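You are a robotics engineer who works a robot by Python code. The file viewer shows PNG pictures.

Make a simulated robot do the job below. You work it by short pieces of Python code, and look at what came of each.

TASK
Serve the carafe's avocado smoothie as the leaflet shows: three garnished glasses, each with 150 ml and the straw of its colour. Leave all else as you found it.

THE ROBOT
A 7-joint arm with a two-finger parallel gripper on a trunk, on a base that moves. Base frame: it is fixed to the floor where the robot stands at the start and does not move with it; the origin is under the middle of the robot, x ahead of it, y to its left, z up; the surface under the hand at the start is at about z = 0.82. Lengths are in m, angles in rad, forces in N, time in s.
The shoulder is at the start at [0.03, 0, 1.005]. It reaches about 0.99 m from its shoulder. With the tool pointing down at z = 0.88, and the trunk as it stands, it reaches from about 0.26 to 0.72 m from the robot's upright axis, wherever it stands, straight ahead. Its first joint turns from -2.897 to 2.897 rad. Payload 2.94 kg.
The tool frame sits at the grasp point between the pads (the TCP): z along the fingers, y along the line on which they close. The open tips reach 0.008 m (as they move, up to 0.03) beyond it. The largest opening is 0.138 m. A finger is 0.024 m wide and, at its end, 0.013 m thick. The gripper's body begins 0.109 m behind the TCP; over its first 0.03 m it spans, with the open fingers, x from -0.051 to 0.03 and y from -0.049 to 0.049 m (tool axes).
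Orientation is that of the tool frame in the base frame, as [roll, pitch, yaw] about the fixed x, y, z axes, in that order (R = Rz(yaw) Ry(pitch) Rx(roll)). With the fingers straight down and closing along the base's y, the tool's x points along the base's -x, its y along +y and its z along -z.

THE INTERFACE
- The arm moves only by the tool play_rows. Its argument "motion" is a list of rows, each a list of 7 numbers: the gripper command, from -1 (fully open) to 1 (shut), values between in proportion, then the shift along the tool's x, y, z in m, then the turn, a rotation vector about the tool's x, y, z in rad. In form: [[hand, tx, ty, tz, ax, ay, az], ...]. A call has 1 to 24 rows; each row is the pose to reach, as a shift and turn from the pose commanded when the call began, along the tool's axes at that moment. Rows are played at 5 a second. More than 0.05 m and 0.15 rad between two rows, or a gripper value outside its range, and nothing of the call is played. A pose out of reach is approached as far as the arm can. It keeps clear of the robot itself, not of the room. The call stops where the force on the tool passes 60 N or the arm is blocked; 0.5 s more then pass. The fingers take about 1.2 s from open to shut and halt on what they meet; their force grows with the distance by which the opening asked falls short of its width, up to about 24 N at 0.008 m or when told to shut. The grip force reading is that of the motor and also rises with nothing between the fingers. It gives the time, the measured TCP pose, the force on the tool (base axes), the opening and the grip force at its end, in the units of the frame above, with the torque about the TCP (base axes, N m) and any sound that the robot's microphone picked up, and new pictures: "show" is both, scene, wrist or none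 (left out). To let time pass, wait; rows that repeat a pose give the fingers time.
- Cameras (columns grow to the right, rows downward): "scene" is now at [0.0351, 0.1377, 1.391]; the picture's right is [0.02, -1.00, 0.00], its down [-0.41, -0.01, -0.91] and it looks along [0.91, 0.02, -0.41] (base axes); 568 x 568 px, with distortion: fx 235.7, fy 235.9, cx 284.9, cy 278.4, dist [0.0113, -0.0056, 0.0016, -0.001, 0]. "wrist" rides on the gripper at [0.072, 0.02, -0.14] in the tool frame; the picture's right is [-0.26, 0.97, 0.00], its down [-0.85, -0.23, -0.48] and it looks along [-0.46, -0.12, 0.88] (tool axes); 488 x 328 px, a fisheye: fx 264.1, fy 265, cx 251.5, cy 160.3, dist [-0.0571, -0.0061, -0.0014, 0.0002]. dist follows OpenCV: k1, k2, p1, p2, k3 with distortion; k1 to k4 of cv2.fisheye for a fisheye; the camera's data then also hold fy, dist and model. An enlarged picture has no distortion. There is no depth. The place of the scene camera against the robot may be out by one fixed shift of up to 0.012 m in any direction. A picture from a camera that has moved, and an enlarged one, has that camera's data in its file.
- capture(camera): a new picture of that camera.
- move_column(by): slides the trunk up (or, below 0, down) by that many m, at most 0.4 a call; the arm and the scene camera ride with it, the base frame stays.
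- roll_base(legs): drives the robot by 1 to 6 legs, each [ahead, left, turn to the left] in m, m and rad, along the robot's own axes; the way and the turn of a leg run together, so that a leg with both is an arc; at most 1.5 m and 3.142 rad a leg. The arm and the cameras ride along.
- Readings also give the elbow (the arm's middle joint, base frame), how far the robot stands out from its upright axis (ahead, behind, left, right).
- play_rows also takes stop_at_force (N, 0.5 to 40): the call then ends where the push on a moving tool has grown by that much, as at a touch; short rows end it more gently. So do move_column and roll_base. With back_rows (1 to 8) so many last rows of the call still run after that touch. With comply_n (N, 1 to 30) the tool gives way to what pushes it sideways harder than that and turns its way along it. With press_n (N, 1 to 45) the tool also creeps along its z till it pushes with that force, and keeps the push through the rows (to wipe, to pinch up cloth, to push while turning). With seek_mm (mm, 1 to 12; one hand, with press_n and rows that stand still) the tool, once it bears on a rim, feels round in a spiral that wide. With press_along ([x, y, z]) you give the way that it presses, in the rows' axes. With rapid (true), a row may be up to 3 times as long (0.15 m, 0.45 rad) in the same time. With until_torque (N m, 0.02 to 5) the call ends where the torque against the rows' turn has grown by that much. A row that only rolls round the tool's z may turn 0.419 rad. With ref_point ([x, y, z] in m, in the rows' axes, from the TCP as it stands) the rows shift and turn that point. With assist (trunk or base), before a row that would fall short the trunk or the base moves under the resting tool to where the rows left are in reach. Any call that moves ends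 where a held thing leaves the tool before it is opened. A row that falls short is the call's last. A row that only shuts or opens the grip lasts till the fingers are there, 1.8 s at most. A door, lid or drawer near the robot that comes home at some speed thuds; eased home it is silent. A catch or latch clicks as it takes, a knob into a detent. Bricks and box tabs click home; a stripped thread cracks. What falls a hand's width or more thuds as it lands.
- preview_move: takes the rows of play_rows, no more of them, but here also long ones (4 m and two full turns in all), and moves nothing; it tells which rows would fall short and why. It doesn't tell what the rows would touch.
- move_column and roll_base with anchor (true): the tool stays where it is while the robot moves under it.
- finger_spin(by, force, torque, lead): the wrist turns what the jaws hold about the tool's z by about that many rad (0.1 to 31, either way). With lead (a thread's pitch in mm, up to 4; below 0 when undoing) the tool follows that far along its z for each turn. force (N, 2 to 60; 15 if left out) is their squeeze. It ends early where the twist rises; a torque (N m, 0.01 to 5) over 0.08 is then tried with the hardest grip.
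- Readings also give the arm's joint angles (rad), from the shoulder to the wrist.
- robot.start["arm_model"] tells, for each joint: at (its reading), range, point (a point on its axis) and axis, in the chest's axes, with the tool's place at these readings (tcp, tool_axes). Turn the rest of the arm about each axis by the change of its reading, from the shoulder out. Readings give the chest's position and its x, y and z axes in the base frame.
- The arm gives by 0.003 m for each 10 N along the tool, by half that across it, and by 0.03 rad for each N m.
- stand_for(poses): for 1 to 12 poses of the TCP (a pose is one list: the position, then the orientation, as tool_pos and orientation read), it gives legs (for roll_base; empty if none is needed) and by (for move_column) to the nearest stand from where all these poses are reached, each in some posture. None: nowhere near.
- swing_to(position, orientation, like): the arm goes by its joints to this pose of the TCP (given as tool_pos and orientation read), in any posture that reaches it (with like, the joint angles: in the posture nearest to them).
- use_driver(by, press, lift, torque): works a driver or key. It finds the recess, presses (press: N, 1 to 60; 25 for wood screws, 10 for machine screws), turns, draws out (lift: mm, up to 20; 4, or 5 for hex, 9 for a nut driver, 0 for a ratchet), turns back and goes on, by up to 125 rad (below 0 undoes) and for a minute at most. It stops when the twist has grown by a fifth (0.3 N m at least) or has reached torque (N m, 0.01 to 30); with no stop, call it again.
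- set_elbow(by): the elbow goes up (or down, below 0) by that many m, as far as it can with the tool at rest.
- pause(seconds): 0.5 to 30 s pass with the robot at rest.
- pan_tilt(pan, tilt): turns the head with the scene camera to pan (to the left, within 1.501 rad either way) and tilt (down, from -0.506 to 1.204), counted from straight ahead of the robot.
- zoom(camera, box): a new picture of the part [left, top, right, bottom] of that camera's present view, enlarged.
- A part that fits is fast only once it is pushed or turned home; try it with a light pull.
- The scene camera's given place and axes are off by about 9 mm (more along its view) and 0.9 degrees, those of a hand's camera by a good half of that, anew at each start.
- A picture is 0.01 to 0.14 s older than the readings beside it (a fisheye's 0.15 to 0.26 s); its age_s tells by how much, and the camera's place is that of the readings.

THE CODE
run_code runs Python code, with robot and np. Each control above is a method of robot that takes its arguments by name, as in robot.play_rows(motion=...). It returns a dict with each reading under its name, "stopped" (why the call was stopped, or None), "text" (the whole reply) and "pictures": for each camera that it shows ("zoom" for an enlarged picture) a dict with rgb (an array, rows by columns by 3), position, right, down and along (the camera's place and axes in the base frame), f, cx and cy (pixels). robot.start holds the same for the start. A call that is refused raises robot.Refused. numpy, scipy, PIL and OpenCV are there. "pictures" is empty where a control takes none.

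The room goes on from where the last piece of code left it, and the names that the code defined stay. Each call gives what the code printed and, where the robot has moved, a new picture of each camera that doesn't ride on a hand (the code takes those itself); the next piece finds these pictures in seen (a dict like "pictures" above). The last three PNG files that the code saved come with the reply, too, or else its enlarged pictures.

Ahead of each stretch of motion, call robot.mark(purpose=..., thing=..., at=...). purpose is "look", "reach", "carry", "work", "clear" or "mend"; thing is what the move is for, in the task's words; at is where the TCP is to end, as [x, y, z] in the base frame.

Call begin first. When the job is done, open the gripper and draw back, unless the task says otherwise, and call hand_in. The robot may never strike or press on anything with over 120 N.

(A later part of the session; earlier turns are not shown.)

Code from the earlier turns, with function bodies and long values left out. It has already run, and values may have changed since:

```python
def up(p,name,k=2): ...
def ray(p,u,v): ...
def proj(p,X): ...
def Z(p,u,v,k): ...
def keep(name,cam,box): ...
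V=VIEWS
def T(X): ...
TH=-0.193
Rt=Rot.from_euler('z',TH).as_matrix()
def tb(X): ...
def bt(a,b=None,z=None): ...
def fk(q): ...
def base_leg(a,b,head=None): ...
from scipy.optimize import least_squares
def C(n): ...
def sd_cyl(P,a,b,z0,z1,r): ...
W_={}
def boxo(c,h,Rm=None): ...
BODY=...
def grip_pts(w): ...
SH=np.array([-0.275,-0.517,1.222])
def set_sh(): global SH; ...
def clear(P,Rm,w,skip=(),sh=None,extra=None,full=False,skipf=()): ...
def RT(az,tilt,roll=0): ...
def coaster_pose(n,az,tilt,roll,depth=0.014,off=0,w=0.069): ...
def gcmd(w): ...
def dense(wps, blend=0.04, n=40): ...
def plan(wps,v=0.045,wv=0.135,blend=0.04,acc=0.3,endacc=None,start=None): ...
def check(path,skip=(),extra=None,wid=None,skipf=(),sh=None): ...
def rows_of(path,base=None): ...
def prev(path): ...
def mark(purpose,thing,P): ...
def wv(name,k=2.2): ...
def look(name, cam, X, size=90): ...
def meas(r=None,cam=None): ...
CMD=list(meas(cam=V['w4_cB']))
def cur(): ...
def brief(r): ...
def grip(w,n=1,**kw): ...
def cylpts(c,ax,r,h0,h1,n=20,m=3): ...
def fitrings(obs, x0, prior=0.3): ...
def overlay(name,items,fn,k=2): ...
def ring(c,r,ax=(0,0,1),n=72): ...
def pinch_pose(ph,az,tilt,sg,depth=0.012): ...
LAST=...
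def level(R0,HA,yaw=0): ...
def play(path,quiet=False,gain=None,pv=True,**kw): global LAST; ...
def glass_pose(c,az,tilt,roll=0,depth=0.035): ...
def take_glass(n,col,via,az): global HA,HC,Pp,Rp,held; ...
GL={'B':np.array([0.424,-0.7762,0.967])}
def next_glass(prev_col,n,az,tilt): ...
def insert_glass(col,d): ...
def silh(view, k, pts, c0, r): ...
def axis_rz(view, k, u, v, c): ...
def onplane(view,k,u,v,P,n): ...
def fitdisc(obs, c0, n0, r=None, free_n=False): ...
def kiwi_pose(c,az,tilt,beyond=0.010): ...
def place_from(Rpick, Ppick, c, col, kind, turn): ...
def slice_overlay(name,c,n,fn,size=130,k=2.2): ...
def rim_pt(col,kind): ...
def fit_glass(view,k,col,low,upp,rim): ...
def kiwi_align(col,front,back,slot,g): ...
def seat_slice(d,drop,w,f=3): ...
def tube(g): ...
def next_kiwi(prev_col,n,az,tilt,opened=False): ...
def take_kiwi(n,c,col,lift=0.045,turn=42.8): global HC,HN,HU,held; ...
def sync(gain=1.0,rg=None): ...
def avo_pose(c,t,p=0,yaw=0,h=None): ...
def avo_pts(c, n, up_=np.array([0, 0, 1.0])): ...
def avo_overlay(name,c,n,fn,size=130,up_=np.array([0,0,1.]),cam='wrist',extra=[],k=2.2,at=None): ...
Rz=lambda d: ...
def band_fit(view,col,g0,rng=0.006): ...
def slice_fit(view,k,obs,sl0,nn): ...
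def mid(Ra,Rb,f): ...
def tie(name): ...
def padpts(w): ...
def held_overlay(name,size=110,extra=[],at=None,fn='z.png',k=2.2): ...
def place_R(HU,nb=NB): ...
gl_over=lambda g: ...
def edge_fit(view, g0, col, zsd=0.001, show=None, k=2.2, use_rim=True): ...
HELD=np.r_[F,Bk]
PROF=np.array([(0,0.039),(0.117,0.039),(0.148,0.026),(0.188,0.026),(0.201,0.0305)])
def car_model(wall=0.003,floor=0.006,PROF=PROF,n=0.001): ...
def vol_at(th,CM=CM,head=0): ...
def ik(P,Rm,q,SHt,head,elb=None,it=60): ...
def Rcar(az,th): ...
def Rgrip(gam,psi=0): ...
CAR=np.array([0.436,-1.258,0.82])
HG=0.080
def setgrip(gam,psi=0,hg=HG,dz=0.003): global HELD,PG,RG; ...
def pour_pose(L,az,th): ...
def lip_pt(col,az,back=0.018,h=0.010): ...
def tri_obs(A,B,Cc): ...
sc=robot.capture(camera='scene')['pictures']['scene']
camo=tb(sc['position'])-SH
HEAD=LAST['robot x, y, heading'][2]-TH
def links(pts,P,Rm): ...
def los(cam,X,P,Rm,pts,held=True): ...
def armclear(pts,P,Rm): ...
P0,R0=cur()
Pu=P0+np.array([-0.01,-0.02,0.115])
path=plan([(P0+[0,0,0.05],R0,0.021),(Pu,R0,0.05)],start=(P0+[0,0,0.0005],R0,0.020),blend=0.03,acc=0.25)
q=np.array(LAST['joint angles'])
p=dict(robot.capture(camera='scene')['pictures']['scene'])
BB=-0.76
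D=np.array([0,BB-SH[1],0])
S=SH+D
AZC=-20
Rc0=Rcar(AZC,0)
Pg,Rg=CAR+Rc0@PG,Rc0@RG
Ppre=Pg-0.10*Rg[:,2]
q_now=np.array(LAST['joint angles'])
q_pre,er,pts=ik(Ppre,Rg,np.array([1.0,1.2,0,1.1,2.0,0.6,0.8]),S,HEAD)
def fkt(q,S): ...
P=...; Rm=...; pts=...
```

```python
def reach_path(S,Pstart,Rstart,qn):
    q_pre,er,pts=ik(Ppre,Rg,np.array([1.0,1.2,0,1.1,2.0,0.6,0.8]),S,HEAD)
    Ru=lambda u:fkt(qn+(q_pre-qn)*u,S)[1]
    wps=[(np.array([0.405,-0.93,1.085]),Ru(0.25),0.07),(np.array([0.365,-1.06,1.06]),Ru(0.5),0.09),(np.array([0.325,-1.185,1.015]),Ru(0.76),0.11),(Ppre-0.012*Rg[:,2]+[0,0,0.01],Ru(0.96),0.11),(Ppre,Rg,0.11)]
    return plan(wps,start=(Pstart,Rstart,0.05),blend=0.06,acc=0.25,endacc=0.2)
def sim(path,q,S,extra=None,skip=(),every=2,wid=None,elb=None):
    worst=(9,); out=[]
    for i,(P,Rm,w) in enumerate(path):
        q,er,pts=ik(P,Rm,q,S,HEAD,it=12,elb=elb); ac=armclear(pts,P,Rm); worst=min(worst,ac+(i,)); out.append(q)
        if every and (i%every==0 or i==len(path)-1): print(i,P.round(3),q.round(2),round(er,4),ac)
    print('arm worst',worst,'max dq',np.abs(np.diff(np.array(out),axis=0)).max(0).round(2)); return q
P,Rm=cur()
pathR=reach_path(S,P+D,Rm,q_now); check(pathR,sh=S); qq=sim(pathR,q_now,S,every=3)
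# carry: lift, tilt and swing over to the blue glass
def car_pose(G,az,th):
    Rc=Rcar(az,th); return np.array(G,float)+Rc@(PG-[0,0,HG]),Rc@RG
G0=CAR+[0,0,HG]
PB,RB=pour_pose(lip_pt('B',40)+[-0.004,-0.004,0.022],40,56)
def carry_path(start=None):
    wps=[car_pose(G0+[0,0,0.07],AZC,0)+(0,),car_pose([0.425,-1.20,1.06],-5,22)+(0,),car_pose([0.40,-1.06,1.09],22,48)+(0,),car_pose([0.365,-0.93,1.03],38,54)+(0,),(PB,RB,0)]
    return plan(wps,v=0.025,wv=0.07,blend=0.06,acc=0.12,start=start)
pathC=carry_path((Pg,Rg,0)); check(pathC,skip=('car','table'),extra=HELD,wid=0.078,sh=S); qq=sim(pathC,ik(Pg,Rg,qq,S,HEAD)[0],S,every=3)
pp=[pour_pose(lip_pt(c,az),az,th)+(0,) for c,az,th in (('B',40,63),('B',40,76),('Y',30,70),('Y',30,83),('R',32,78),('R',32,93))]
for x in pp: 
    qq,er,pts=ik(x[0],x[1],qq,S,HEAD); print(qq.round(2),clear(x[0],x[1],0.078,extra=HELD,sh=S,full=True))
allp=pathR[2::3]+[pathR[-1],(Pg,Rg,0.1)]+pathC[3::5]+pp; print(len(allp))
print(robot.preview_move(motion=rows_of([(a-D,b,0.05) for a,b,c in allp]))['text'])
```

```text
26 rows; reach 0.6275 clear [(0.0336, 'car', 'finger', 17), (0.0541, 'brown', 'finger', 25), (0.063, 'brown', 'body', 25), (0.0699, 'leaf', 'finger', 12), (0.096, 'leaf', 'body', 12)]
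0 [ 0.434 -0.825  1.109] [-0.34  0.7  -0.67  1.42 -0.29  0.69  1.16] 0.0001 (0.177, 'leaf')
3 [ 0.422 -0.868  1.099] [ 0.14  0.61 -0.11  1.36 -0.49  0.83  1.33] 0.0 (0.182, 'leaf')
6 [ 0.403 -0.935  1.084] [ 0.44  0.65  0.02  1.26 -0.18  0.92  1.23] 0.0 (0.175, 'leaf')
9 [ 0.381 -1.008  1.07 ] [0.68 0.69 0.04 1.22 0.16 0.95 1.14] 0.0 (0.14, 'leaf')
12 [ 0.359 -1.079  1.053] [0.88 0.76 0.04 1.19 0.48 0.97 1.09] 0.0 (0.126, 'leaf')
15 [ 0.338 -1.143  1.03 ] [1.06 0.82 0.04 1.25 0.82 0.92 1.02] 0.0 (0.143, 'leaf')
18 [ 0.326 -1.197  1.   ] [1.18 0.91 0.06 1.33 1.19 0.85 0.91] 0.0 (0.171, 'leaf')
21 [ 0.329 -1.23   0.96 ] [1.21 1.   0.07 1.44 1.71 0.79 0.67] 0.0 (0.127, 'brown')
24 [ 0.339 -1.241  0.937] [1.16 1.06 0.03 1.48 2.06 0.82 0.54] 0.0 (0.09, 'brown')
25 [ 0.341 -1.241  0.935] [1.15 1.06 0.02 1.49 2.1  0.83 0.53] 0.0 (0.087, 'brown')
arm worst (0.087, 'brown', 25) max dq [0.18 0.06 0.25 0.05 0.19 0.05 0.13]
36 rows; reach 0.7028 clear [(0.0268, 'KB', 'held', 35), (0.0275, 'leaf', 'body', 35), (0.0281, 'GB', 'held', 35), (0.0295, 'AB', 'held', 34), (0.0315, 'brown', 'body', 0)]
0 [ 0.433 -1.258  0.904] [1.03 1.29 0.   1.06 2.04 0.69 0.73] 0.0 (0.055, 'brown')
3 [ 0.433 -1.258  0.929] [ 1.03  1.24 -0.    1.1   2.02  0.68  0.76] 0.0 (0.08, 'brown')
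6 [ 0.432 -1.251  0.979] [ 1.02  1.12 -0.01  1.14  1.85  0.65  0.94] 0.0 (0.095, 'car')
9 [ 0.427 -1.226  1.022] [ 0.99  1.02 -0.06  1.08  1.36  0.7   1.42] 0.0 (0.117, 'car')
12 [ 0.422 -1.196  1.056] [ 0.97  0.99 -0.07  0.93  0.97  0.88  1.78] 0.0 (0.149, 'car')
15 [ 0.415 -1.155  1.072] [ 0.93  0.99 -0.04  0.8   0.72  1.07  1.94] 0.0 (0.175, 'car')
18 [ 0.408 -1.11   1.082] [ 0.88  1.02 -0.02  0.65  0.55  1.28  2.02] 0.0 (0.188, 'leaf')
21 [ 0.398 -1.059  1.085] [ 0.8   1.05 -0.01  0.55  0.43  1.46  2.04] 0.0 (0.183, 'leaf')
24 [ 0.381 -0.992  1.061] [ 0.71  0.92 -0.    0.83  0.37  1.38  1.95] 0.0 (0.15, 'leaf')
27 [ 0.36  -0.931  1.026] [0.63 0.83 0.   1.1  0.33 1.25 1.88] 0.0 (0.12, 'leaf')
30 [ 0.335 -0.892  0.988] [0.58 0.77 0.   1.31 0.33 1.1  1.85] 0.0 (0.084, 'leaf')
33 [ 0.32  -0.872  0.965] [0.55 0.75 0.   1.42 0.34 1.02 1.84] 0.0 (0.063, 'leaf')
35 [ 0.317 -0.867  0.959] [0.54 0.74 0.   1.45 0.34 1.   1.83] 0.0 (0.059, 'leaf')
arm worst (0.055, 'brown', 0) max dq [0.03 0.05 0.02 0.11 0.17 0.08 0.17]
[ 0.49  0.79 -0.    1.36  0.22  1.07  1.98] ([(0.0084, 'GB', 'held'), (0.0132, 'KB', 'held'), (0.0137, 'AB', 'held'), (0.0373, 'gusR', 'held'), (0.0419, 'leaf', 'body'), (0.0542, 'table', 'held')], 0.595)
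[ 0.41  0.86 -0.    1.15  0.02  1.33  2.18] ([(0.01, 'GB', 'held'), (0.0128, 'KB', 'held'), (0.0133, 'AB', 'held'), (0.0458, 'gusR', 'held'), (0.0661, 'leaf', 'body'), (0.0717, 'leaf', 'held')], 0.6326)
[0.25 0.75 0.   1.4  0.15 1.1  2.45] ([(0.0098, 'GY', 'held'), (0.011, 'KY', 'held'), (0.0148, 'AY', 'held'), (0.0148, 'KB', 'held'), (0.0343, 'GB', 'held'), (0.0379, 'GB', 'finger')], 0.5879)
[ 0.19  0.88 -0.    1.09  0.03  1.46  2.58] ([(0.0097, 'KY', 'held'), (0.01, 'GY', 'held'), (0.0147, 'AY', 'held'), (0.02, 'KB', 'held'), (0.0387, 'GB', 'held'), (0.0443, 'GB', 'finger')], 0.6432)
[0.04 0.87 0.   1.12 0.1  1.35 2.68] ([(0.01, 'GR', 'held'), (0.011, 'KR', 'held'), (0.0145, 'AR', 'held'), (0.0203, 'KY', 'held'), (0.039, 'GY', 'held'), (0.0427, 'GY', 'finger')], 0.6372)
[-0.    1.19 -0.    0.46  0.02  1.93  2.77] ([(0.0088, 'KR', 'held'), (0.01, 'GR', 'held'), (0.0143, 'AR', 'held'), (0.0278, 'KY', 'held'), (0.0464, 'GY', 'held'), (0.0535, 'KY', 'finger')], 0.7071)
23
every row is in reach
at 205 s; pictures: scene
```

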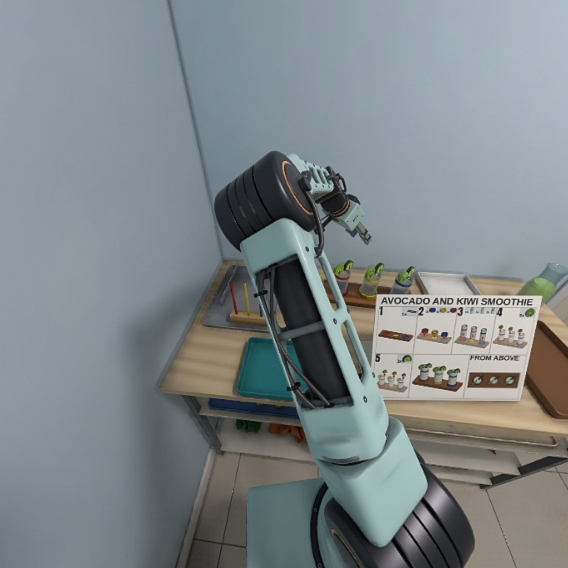

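```python
for gam,psi,bb,sz in [(20,10,-0.76,1.154),(17,8,-0.745,1.154),(15,5,-0.745,1.154),(16,5,-0.745,1.19),(17,5,-0.73,1.154)]:
    setgrip(gam,psi); S=np.array([-0.275,bb,sz]); print('gam',gam,'psi',psi,bb,sz)
    Rc=Rcar(-12-psi,0); P,Rm=CAR+Rc@PG,Rc@RG; qq,er,pts=ik(P,Rm,np.array([1.0,1.2,0,1.1,2.0,0.6,0.8]),S,HEAD); print(' pick',qq.round(2),armclear(pts,P,Rm),clear(P,Rm,0.11,skip=('car',),sh=S))
    q=np.array([0.5,0.8,0,1.4,0.2,1.0,2.0])
    for col,az,th,off in (('B',45,56,[-0.004,-0.004,0.022]),('B',45,63,0),('B',45,76,0),('Y',29,83,0),('R',30,92,0),('R',30,98,0)):
        P,Rm=pour_pose(lip_pt(col,az)+np.array(off),az,th); q,er,pts=ik(P,Rm,q,S,HEAD); c,d=clear(P,Rm,0.078,extra=HELD,sh=S,full=True,skip=('car',))
        X=GL[col]+np.array([-0.026,0.005,-0.053])
        print(' ',col,th,q.round(2),d,[x for x in c if x[1][-1]!=col or x[1]=='gusR'][:2],'los',los(S+camo,X,P,Rm,pts))
```

```text
gam 20 psi 10 -0.76 1.154
 pick [1.02 1.28 0.   1.09 2.12 0.67 0.68] (0.052, 'brown') ([(0.0288, 'brown', 'body'), (0.0472, 'brown', 'finger'), (0.0594, 'table', 'finger')], 0.6422)
  B 56 [0.55 0.78 0.01 1.37 0.32 1.06 1.77] 0.5933 [(0.0368, 'leaf', 'body'), (0.0392, 'gusR', 'held')] los [0.078, 0.082, 0.057]
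  B 63 [ 0.5   0.83 -0.    1.29  0.2   1.12  1.9 ] 0.6084 [(0.0387, 'gusR', 'held'), (0.0504, 'leaf', 'body')] los [0.069, 0.08, 0.046]
  B 76 [ 0.42  0.88 -0.    1.1   0.    1.36  2.09] 0.6415 [(0.0439, 'gusR', 'held'), (0.0727, 'leaf', 'body')] los [0.055, 0.076, 0.05]
  Y 83 [ 0.19  0.87 -0.    1.09  0.04  1.46  2.6 ] 0.642 [(0.0211, 'KB', 'held'), (0.0401, 'GB', 'held')] los [0.049, 0.023, 0.029]
  R 92 [-0.    1.13  0.    0.57  0.04  1.86  2.8 ] 0.7008 [(0.0293, 'KY', 'held'), (0.0481, 'GY', 'held')] los [0.035, 0.012, 0.02]
  R 98 [-0.01  1.34 -0.01  0.17  0.03  2.15  2.83] 0.729 [(0.0326, 'KY', 'held'), (0.0516, 'GY', 'held')] los [0.015, 0.011, 0.023]
gam 17 psi 8 -0.745 1.154
 pick [1.04 1.34 0.   1.02 2.13 0.71 0.68] (0.044, 'brown') ([(0.022, 'brown', 'body'), (0.0442, 'brown', 'finger'), (0.0594, 'brown', 'arm')], 0.6527)
  B 56 [0.6  0.77 0.01 1.41 0.38 1.01 1.7 ] 0.5848 [(0.0279, 'leaf', 'body'), (0.0392, 'gusR', 'held')] los [0.08, 0.084, 0.058]
  B 63 [ 0.54  0.8  -0.    1.34  0.25  1.06  1.84] 0.5988 [(0.0387, 'gusR', 'held'), (0.0419, 'leaf', 'body')] los [0.071, 0.081, 0.046]
  B 76 [ 0.45  0.84 -0.01  1.17  0.03  1.27  2.06] 0.6306 [(0.0439, 'gusR', 'held'), (0.0643, 'leaf', 'body')] los [0.056, 0.078, 0.05]
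  Y 83 [ 0.22  0.81 -0.    1.19  0.03  1.36  2.59] 0.6264 [(0.0211, 'KB', 'held'), (0.0401, 'GB', 'held')] los [0.049, 0.025, 0.03]
  R 92 [0.02 1.02 0.   0.77 0.02 1.71 2.79] 0.6837 [(0.0293, 'KY', 'held'), (0.0481, 'GY', 'held')] los [0.041, 0.015, 0.021]
  R 98 [ 0.    1.27 -0.    0.28 -0.01  2.05  2.81] 0.7126 [(0.0326, 'KY', 'held'), (0.0516, 'GY', 'held')] los [0.017, 0.014, 0.025]
gam 15 psi 5 -0.745 1.154
 pick [1.04 1.35 0.   1.02 2.17 0.75 0.64] (0.038, 'brown') ([(0.0175, 'brown', 'body'), (0.0423, 'brown', 'finger'), (0.0522, 'brown', 'arm')], 0.6532)
  B 56 [0.6  0.73 0.01 1.49 0.42 0.92 1.67] 0.5684 [(0.0189, 'leaf', 'body'), (0.0392, 'gusR', 'held')] los [0.081, 0.082, 0.058]
  B 63 [ 0.54  0.76 -0.    1.42  0.28  0.96  1.83] 0.5823 [(0.0331, 'leaf', 'body'), (0.0387, 'gusR', 'held')] los [0.071, 0.081, 0.046]
  B 76 [ 0.45  0.79 -0.01  1.26  0.03  1.17  2.07] 0.6144 [(0.0439, 'gusR', 'held'), (0.0562, 'leaf', 'body')] los [0.056, 0.077, 0.05]
  Y 83 [ 0.2   0.76 -0.    1.27  0.01  1.27  2.62] 0.6122 [(0.0211, 'KB', 'held'), (0.0401, 'GB', 'held')] los [0.048, 0.024, 0.03]
  R 92 [ 0.    0.96  0.    0.88 -0.01  1.61  2.82] 0.6718 [(0.0293, 'KY', 'held'), (0.0481, 'GY', 'held')] los [0.039, 0.013, 0.021]
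  R 98 [-0.01  1.12 -0.    0.56 -0.04  1.87  2.83] 0.7015 [(0.0326, 'KY', 'held'), (0.0516, 'GY', 'held')] los [0.027, 0.014, 0.025]
gam 16 psi 5 -0.745 1.19
 pick [1.04 1.43 0.   0.94 2.16 0.74 0.64] (0.041, 'brown') ([(0.0198, 'brown', 'body'), (0.0432, 'brown', 'finger'), (0.056, 'brown', 'arm')], 0.6636)
  B 56 [0.6  0.79 0.01 1.49 0.42 0.86 1.66] 0.5674 [(0.0211, 'leaf', 'body'), (0.0392, 'gusR', 'held')] los [0.08, 0.083, 0.056]
  B 63 [ 0.53  0.82 -0.01  1.43  0.27  0.9   1.83] 0.5815 [(0.035, 'leaf', 'body'), (0.0387, 'gusR', 'held')] los [0.07, 0.081, 0.045]
  B 76 [ 0.44  0.84 -0.01  1.27  0.02  1.12  2.08] 0.6121 [(0.0439, 'gusR', 'held'), (0.058, 'leaf', 'body')] los [0.054, 0.076, 0.049]
  Y 83 [ 0.2   0.82 -0.    1.28  0.    1.22  2.62] 0.6107 [(0.0211, 'KB', 'held'), (0.0401, 'GB', 'held')] los [0.047, 0.023, 0.03]
  R 92 [-0.    1.01  0.    0.89 -0.02  1.57  2.82] 0.6704 [(0.0293, 'KY', 'held'), (0.0481, 'GY', 'held')] los [0.039, 0.009, 0.02]
  R 98 [-0.02  1.16 -0.    0.58 -0.04  1.82  2.83] 0.7 [(0.0326, 'KY', 'held'), (0.0516, 'GY', 'held')] los [0.028, 0.014, 0.023]
gam 17 psi 5 -0.73 1.154
 pick [1.05 1.37 0.   0.94 2.06 0.7  0.75] (0.044, 'brown') ([(0.022, 'brown', 'body'), (0.0442, 'brown', 'finger'), (0.0594, 'brown', 'arm')], 0.6635)
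  B 56 [0.61 0.75 0.01 1.45 0.37 0.95 1.7 ] 0.5777 [(0.023, 'leaf', 'body'), (0.0392, 'gusR', 'held')] los [0.078, 0.084, 0.059]
  B 63 [ 0.55  0.78 -0.    1.38  0.23  1.    1.85] 0.5913 [(0.037, 'leaf', 'body'), (0.0387, 'gusR', 'held')] los [0.068, 0.082, 0.047]
  B 76 [ 0.46  0.82 -0.01  1.21  0.    1.21  2.07] 0.6227 [(0.0439, 'gusR', 'held'), (0.0598, 'leaf', 'body')] los [0.053, 0.078, 0.051]
  Y 83 [ 0.22  0.79 -0.    1.23 -0.01  1.32  2.61] 0.62 [(0.0211, 'KB', 'held'), (0.0401, 'GB', 'held')] los [0.046, 0.026, 0.032]
  R 92 [ 0.02  0.99  0.    0.83 -0.03  1.66  2.8 ] 0.6768 [(0.0293, 'KY', 'held'), (0.0481, 'GY', 'held')] los [0.037, 0.014, 0.023]
  R 98 [ 0.    1.16 -0.    0.48 -0.06  1.94  2.81] 0.7059 [(0.0326, 'KY', 'held'), (0.0516, 'GY', 'held')] los [0.021, 0.017, 0.027]
at 205 s; pictures: none, as the robot has not moved
```

```python
setgrip(16,7); AZC=-19; Rc0=Rcar(AZC,0); Pg,Rg=CAR+Rc0@PG,Rc0@RG; Ppre=Pg-0.10*Rg[:,2]
mark('reach','carafe',Pg)
leg=base_leg(-0.277,-0.74); print(leg)
r=robot.roll_base(legs=[leg]); LAST=r; set_sh(); CMD[0],CMD[1]=meas(); sync(1); brief(r); print(SH,r['robot x, y, heading'])
CA=np.array(r['chest axes']); HEAD=np.arctan2(CA[0][1],CA[0][0])-TH; print(HEAD)
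p=dict(robot.capture(camera='scene')['pictures']['scene']); up(p,'s.png',2)
look('s_car5','scene',CAR+[0,0,0.1],110); 
prof_pts=lambda c,Rc:[(c+np.array([[r_*np.cos(t),r_*np.sin(t),z] for t in np.linspace(0,2*np.pi,48,endpoint=False)])@Rc.T,(255,0,0)) for z,r_ in PROF]
overlay('s_car5',prof_pts(CAR,np.eye(3)),'z.png',2)
```

```text
[-0.045798065772861996, -0.22006868704342994, 0.0]
t 207.9 tcp [ 0.433  -0.7984  1.1081] w 0.0495 gf 0.1 F [-0.6, -0.3, 0.2] T [0.0, -0.02, -0.05] stopped None q [-0.501, 0.801, -0.941, 1.426, 0.023, 0.667, 0.949] elbow [-0.02  -0.575  1.389] sh z 1.1536
[-0.2772 -0.737   1.1536] [0.1672, -0.1166, 0.014]
0.2032006662819592
at 208 s; pictures: scene, s.png, z.png
```

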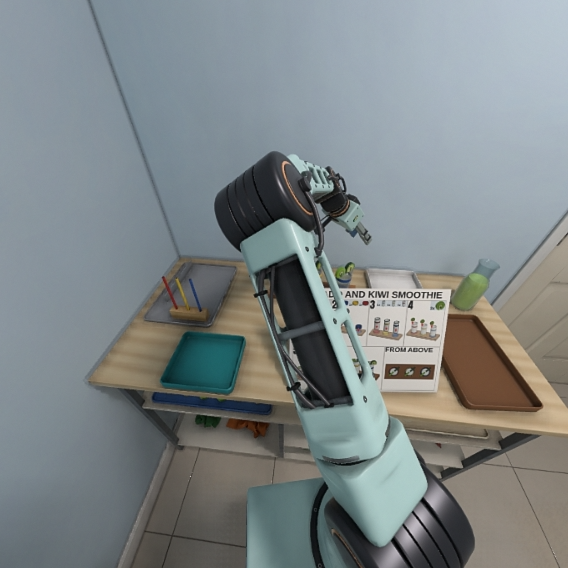

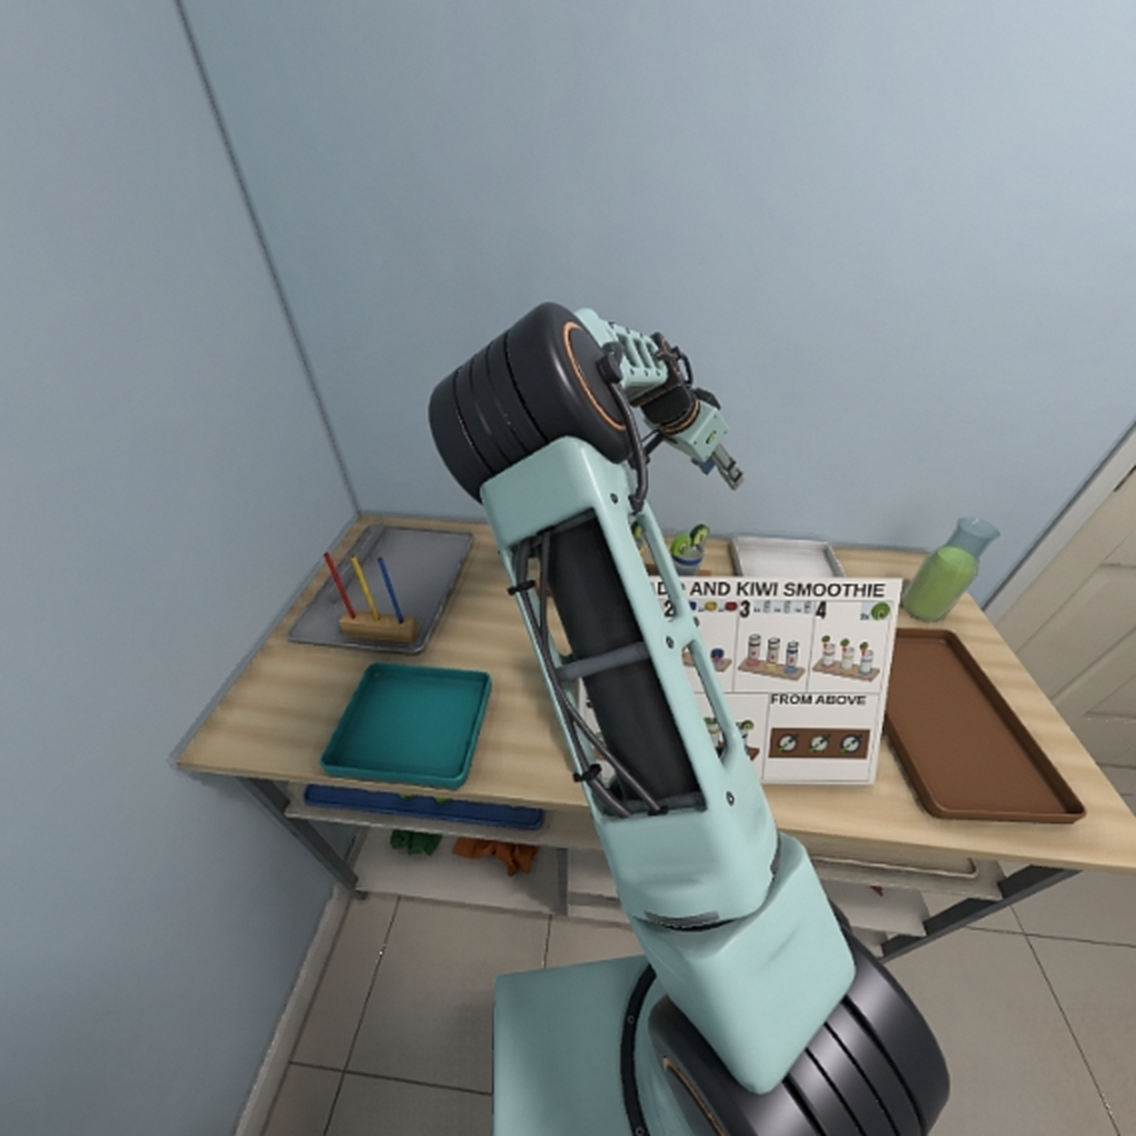

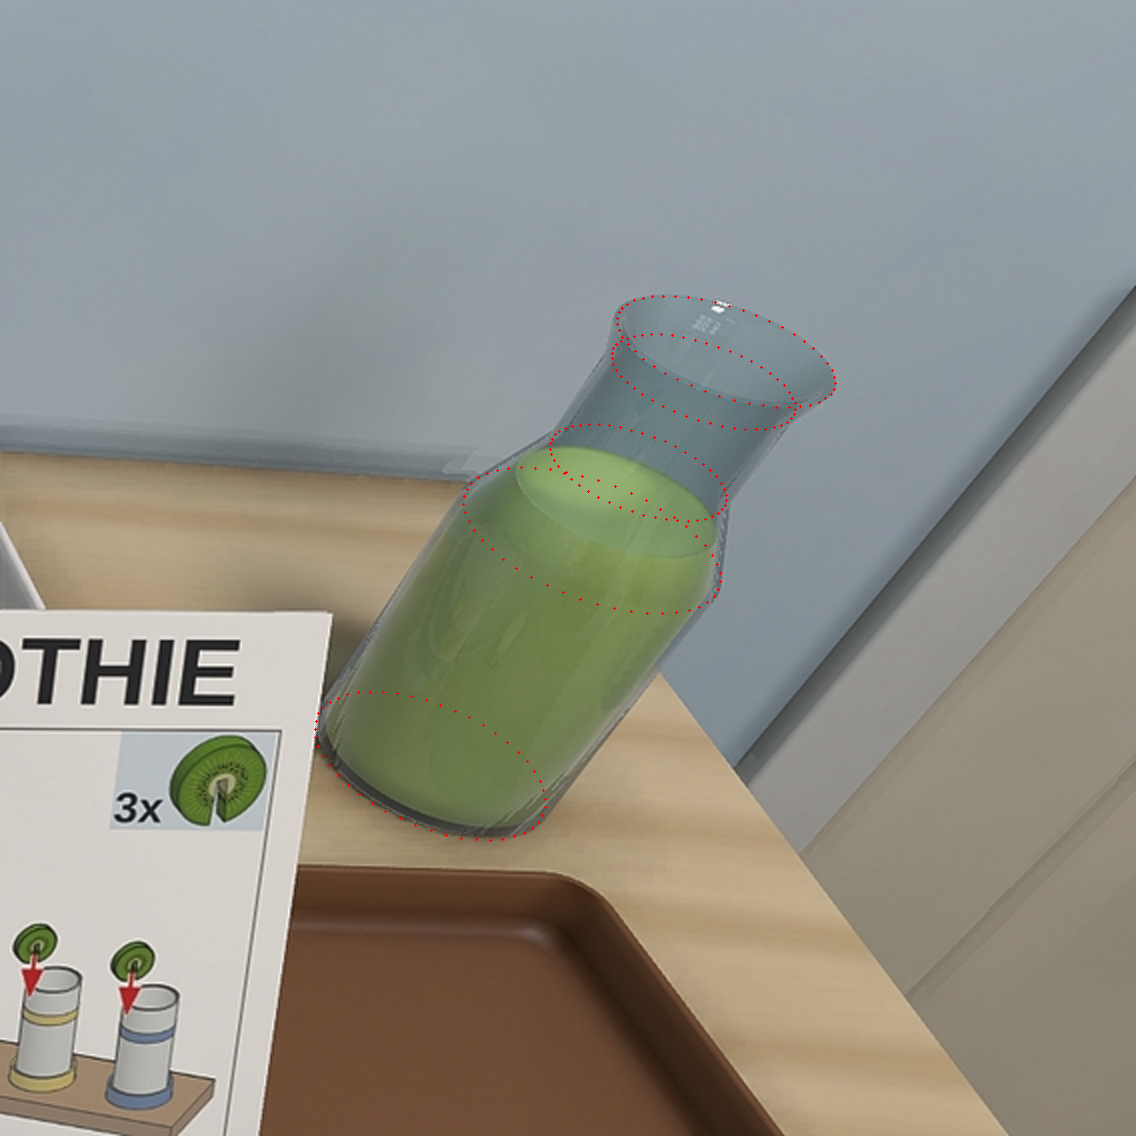

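```python
S=SH.copy(); P,Rm=cur(); q_now=np.array(LAST['joint angles'])
pathR=reach_path(S,P,Rm,q_now); c=check(pathR); sim(pathR,q_now,S,every=0); sim(pathR,q_now,S,every=0,elb=-0.9)
assert c>0.02
def real_arm():
    q=np.array(LAST['joint angles']); P,Rm,pts=fkt(q,SH); return armclear(pts,P,Rm)
r=play(pathR[:14],gain=0); print(real_arm())
q=np.array(LAST['joint angles']); sim(pathR[14:]+[(Pg,Rg,0.11)],q,S,every=3,elb=q[2])
if q[2]>-0.75 and q[4]+q[6]>0.5:
    r=play(pathR[14:]); print(real_arm())
    sync(1)
    p=wv('w_c1'); tie('w_c1'); overlay('w_c1',prof_pts(CAR,np.eye(3)),'w.png',2.4)
```

```text
27 rows; reach 0.6461 clear [(0.0341, 'car', 'finger', 18), (0.0473, 'brown', 'body', 26), (0.0479, 'brown', 'finger', 26), (0.0698, 'leaf', 'finger', 12), (0.0959, 'AB', 'finger', 2)]
arm worst (0.068, 'brown', 26) max dq [0.18 0.06 0.25 0.06 0.19 0.05 0.12]
arm worst (0.068, 'brown', 26) max dq [0.1  0.04 0.03 0.06 0.14 0.08 0.04]
t 211.1 tcp [ 0.357  -1.0923  1.0461] w 0.0951 gf 0.1 F [1.2, 0.2, 0.6] T [0.0, 0.01, -0.02] stopped None q [0.714, 0.887, -0.438, 1.079, 0.958, 1.178, 0.894] elbow [ 0.005 -0.889  1.358] sh z 1.1537
   err [ 0.0019 -0.0012 -0.0027] [ 0.0055 -0.0054  0.0019]
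(0.127, 'leaf')
0 [ 0.349 -1.111  1.041] [ 0.77  0.89 -0.42  1.11  1.04  1.16  0.9 ] 0.0 (0.131, 'leaf')
3 [ 0.33  -1.172  1.019] [ 0.91  0.97 -0.4   1.17  1.34  1.16  0.89] 0.0 (0.162, 'leaf')
6 [ 0.326 -1.209  0.98 ] [ 0.96  1.04 -0.38  1.31  1.74  1.09  0.79] 0.0 (0.154, 'brown')
9 [ 0.329 -1.234  0.941] [ 0.93  1.13 -0.38  1.41  2.17  1.09  0.7 ] 0.0 (0.09, 'brown')
12 [ 0.339 -1.237  0.928] [ 0.87  1.18 -0.41  1.43  2.37  1.1   0.69] 0.0 (0.068, 'brown')
13 [ 0.433 -1.257  0.901] [ 0.85  1.4  -0.41  0.97  2.36  0.87  0.87] 0.0 (0.041, 'brown')
arm worst (0.041, 'brown', 13) max dq [0.05 0.22 0.01 0.46 0.16 0.22 0.18]
t 214.1 tcp [ 0.3391 -1.2366  0.9295] w 0.1098 gf 0.1 F [-0.4, 0.2, 0.1] T [0.02, 0.0, 0.01] stopped None q [1.126, 1.122, -0.023, 1.442, 2.196, 0.908, 0.492] elbow [-0.043 -1.004  1.281] sh z 1.1541
   err [-0.0001  0.0008  0.0012] [ 0.0005  0.0026 -0.0006]
(0.07, 'brown')
tie [-0.0005 -0.0011 -0.0004] [-0.0013 -0.0019 -0.0029]
at 214 s; pictures: scene, w.png
```

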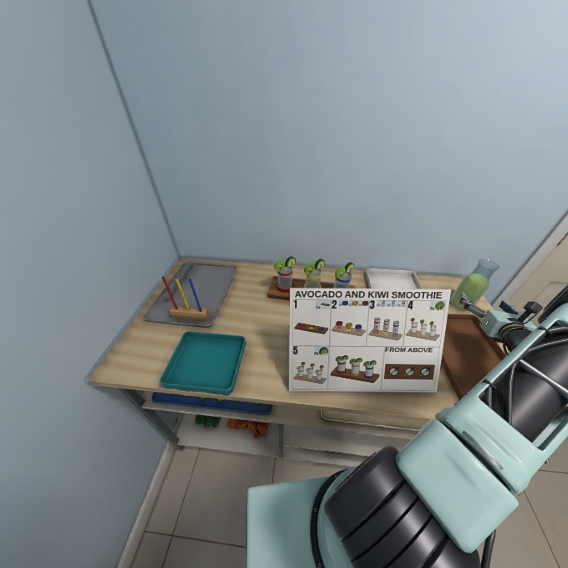

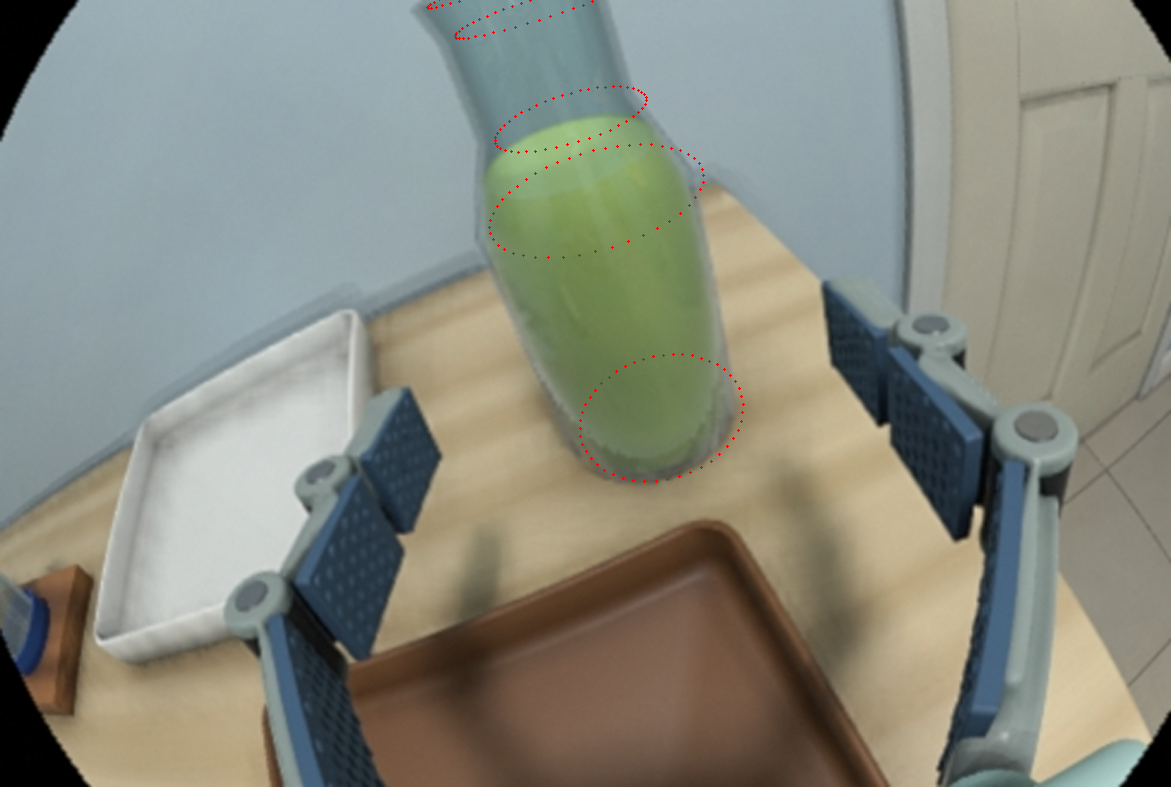

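```python
keep('w_c2','wrist',[140,0,350,210]); tie('w_c2')
def sil_pts(c,Rc,cam,PROF=PROF,dz=0.004):
    out=[]
    o=Rc.T@(cam-c)
    for (z0,r0),(z1,r1) in zip(PROF[:-1],PROF[1:]):
        sl=(r1-r0)/(z1-z0); rho=np.hypot(o[0],o[1]); ph=np.arctan2(o[1],o[0]); cs=(r0+sl*(o[2]-z0))/rho
        if abs(cs)>=1: continue
        for s in(1,-1):
            t=ph+s*np.arccos(cs); zz=np.arange(z0+0.001,z1,dz); rr=r0+sl*(zz-z0); out.append(c+np.c_[rr*np.cos(t),rr*np.sin(t),zz]@Rc.T)
    return out
def car_over(name,c,Rc,PROF=PROF):
    cam=tb(C(name)['position']); return [(x,(255,0,0)) for x in sil_pts(c,Rc,cam,PROF)]+[(ring(c+Rc[:,2]*PROF[i,0],PROF[i,1],Rc[:,2]),(255,0,255)) for i in(0,-1)]
CAR2=CAR+[0.001,0.0042,0]
overlay('w_c2',car_over('w_c2',CAR2,np.eye(3)),'w.png',2.6)
look('s_c2','scene',CAR+[0,0,0.1],80); overlay('s_c2',car_over('s_c2',CAR2,np.eye(3)),'s.png',2.2)
look('s_G2','scene',GL['Y']+[0,0,-0.03],100); overlay('s_G2',sum([gl_over(GL[c])+[(ring(GL[c]+[0,0,-0.053],0.026),(0,255,0))] for c in 'BYR'],[]),'s2.png',2.4)
```

```text
tie [-0.0005 -0.0011 -0.0004] [-0.0013 -0.0019 -0.0029]
at 214 s; pictures: w.png, s.png, s2.png
```

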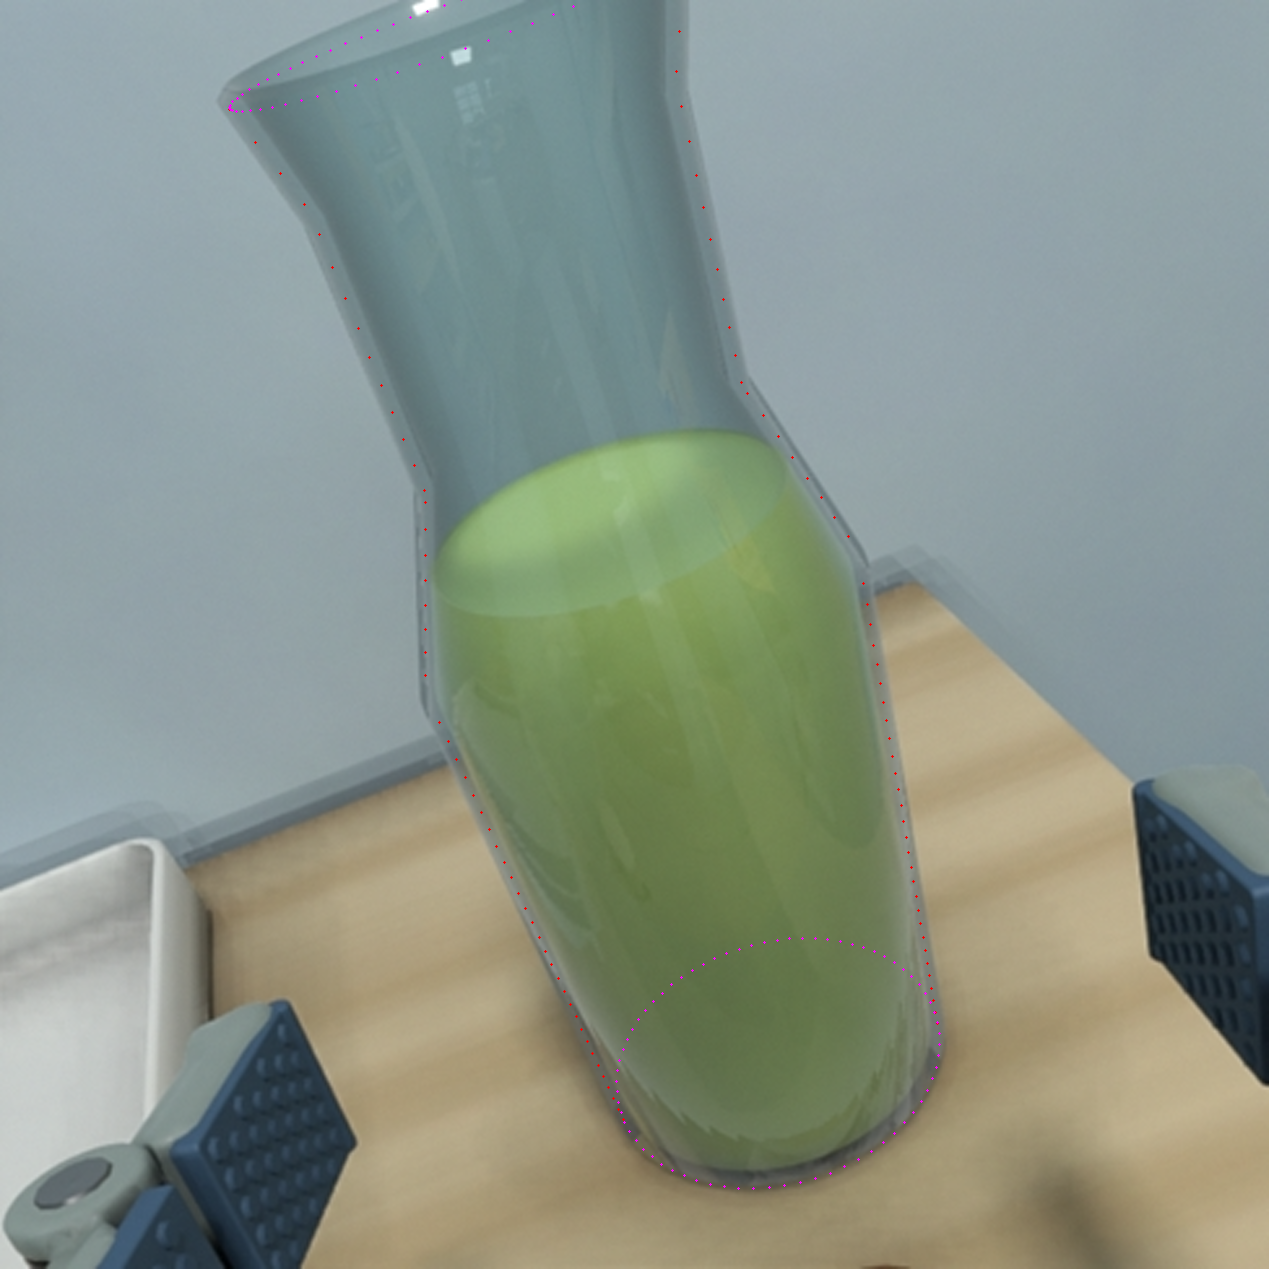

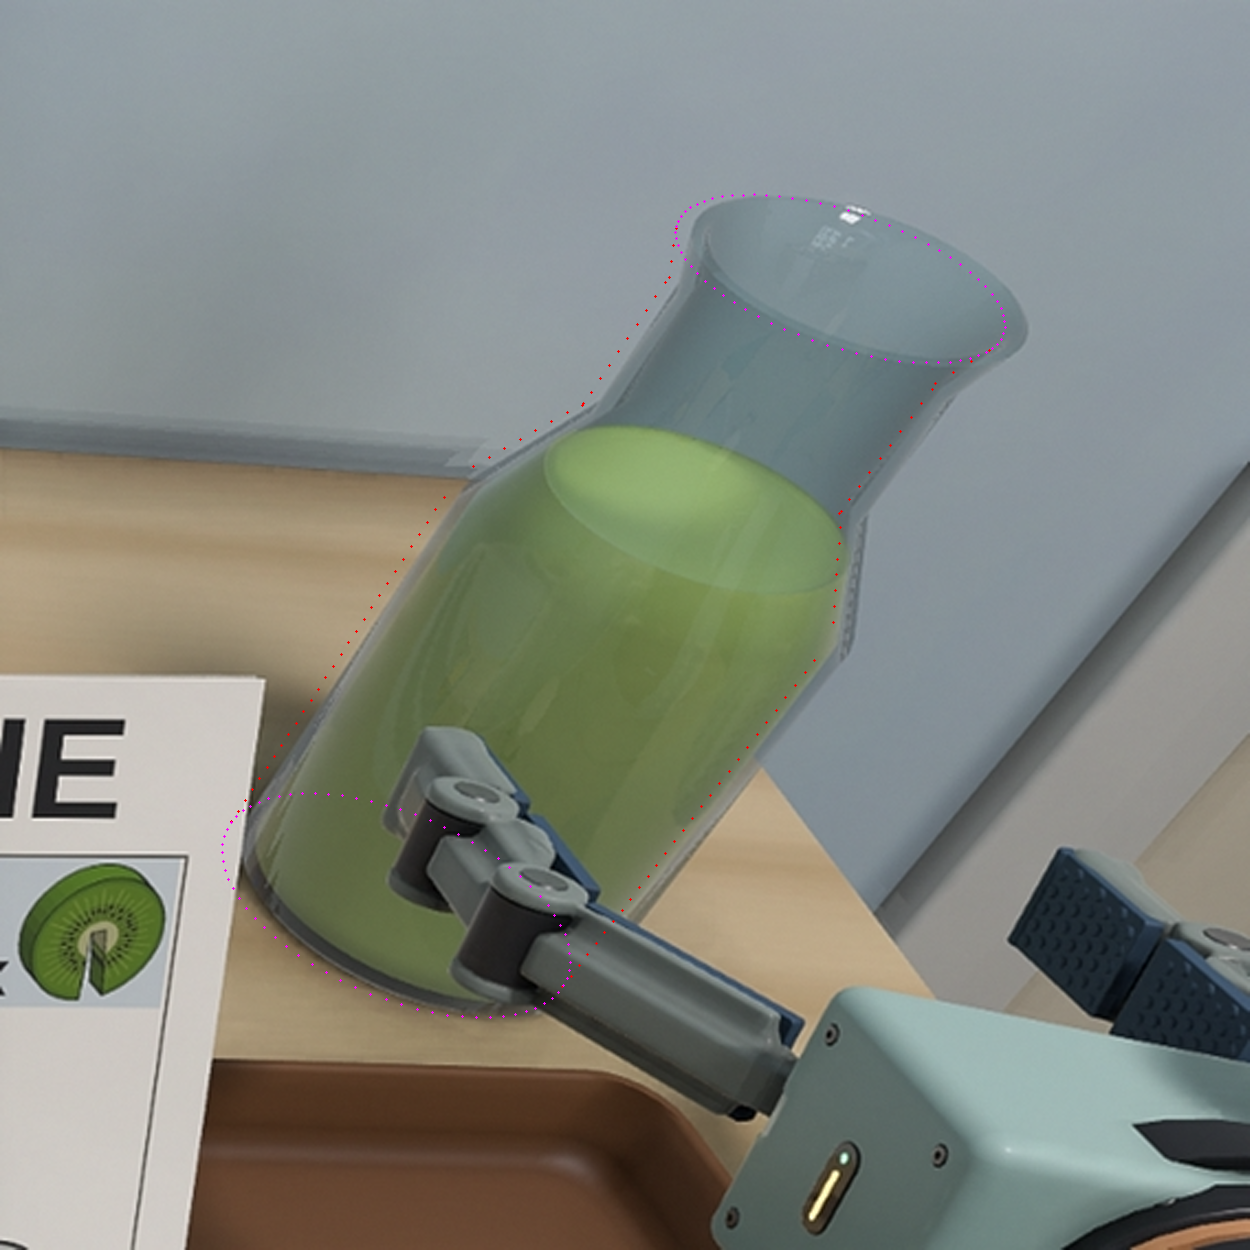

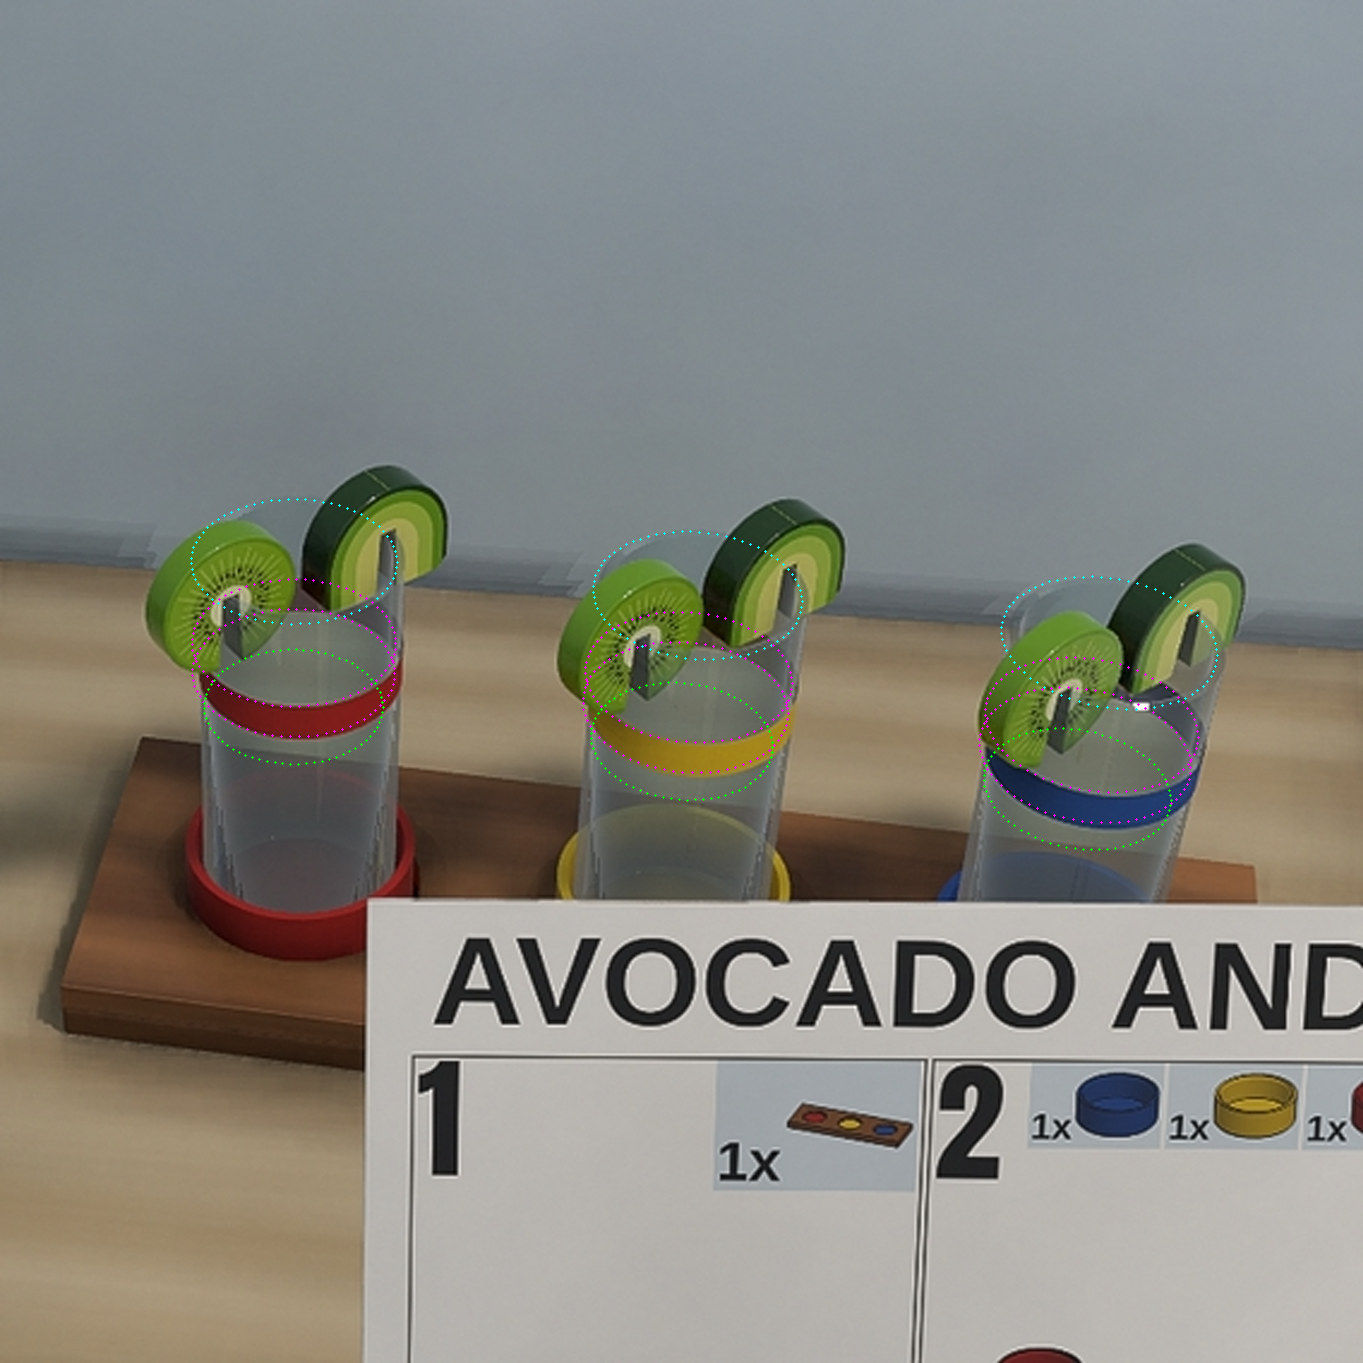

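```python
k=2.6; p=C('w_c2')
def rays(view,k,pl):
    p=C(view); o=[];d=[]
    for u,v in pl:
        a,b=ray(*Z(p,u,v,k)); o.append(tb(a)); d.append(Rt.T@b)
    return np.array(o),np.array(d)
def ring_res(view,k,pl,c,r_,ax=(0,0,1)):
    # pixel distance of points to a projected ring
    uv=(proj(C(view),np.array([bt(x) for x in ring(c,r_,ax,n=1440)]))+0.5)*k-0.5
    return np.array([np.linalg.norm(uv-np.array(x),axis=1).min() for x in pl])
def line_d(view,k,pl,c,ax=(0,0,1)):
    o,d=rays(view,k,pl); n=np.cross(d,ax); n/=np.linalg.norm(n,axis=1)[:,None]; return np.abs(((c-o)*n).sum(1))
bodyL=[(437,735),(520,910),(600,1080)]; bodyR=[(874,600),(905,810),(938,1010)]
neckL=[(312,243),(360,358),(408,474)]; neckR=[(693,110),(720,235),(747,360)]
base=[(660,1168),(700,1183),(760,1189),(830,1175),(890,1141)]
def f(x):
    c=np.array([x[0],x[1],0.82])
    o,d=rays('w_c2',k,base); t=(0.82-o[:,2])/d[:,2]; rb=np.linalg.norm((o+d*t[:,None]-c)[:,:2],axis=1)
    return np.r_[line_d('w_c2',k,bodyL+bodyR,c)-x[2],line_d('w_c2',k,neckL+neckR,c)-x[3],(rb-x[2])*0.5]*1000
s=least_squares(f,[0.437,-1.254,0.039,0.026]); print(s.x,s.fun.round(2))
c=np.array([s.x[0],s.x[1],0.82])
for nm,pl in dict(rim=[(218,100)],flare=[(305,228),(689,90)],neck=[(413,490),(751,378)],shoulder=[(420,705),(868,562)],liq=[(435,575),(789,472)]).items():
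    print(nm,[axis_rz('w_c2',k,u,v,c) for u,v in pl])
liq=[(435,575),(450,600),(520,617),(600,608),(680,576),(750,525),(789,472),(760,438),(700,428),(620,441),(540,471),(470,520)]
o,d=rays('w_c2',k,liq)
def g_(x): t=(x[2]-o[:,2])/d[:,2]; return (np.linalg.norm((o+d*t[:,None])[:,:2]-x[:2],axis=1)-x[3])*1000
s2=least_squares(lambda x:np.r_[g_(x),(x[:2]-c[:2])*1000*3],[c[0],c[1],0.954,0.028]); print('liquid',s2.x,s2.fun.round(2))
print('liquid body radius',line_d('w_c2',k,[(455,740),(535,910),(862,610),(892,810)],c))
print(c-CAR)
```

```text
[ 0.4376 -1.2538  0.0401  0.0275] [ 0.22  0.06 -0.01  0.35 -0.29 -0.34 -0.08 -0.1  -0.07 -0.    0.08  0.18
  0.12 -0.12 -0.12  0.03  0.13]
rim [array([0.0314, 1.0221])]
flare [array([0.0275, 1.0062]), array([0.0275, 1.0064])]
neck [array([0.0277, 0.9695]), array([0.0277, 0.9691])]
shoulder [array([0.0408, 0.9371]), array([0.0405, 0.9363])]
liq [array([0.0297, 0.956 ]), array([0.0305, 0.9537])]
liquid [ 0.4375 -1.254   0.9545  0.0303] [-0.27 -0.16  0.38  1.17  0.05 -1.5   0.14  0.23  0.93  0.54 -0.07 -1.44
 -0.06 -0.41]
liquid body radius [0.0379 0.0375 0.0382 0.0374]
[0.0016 0.0042 0.    ]
at 214 s; pictures: none, as the robot has not moved
```

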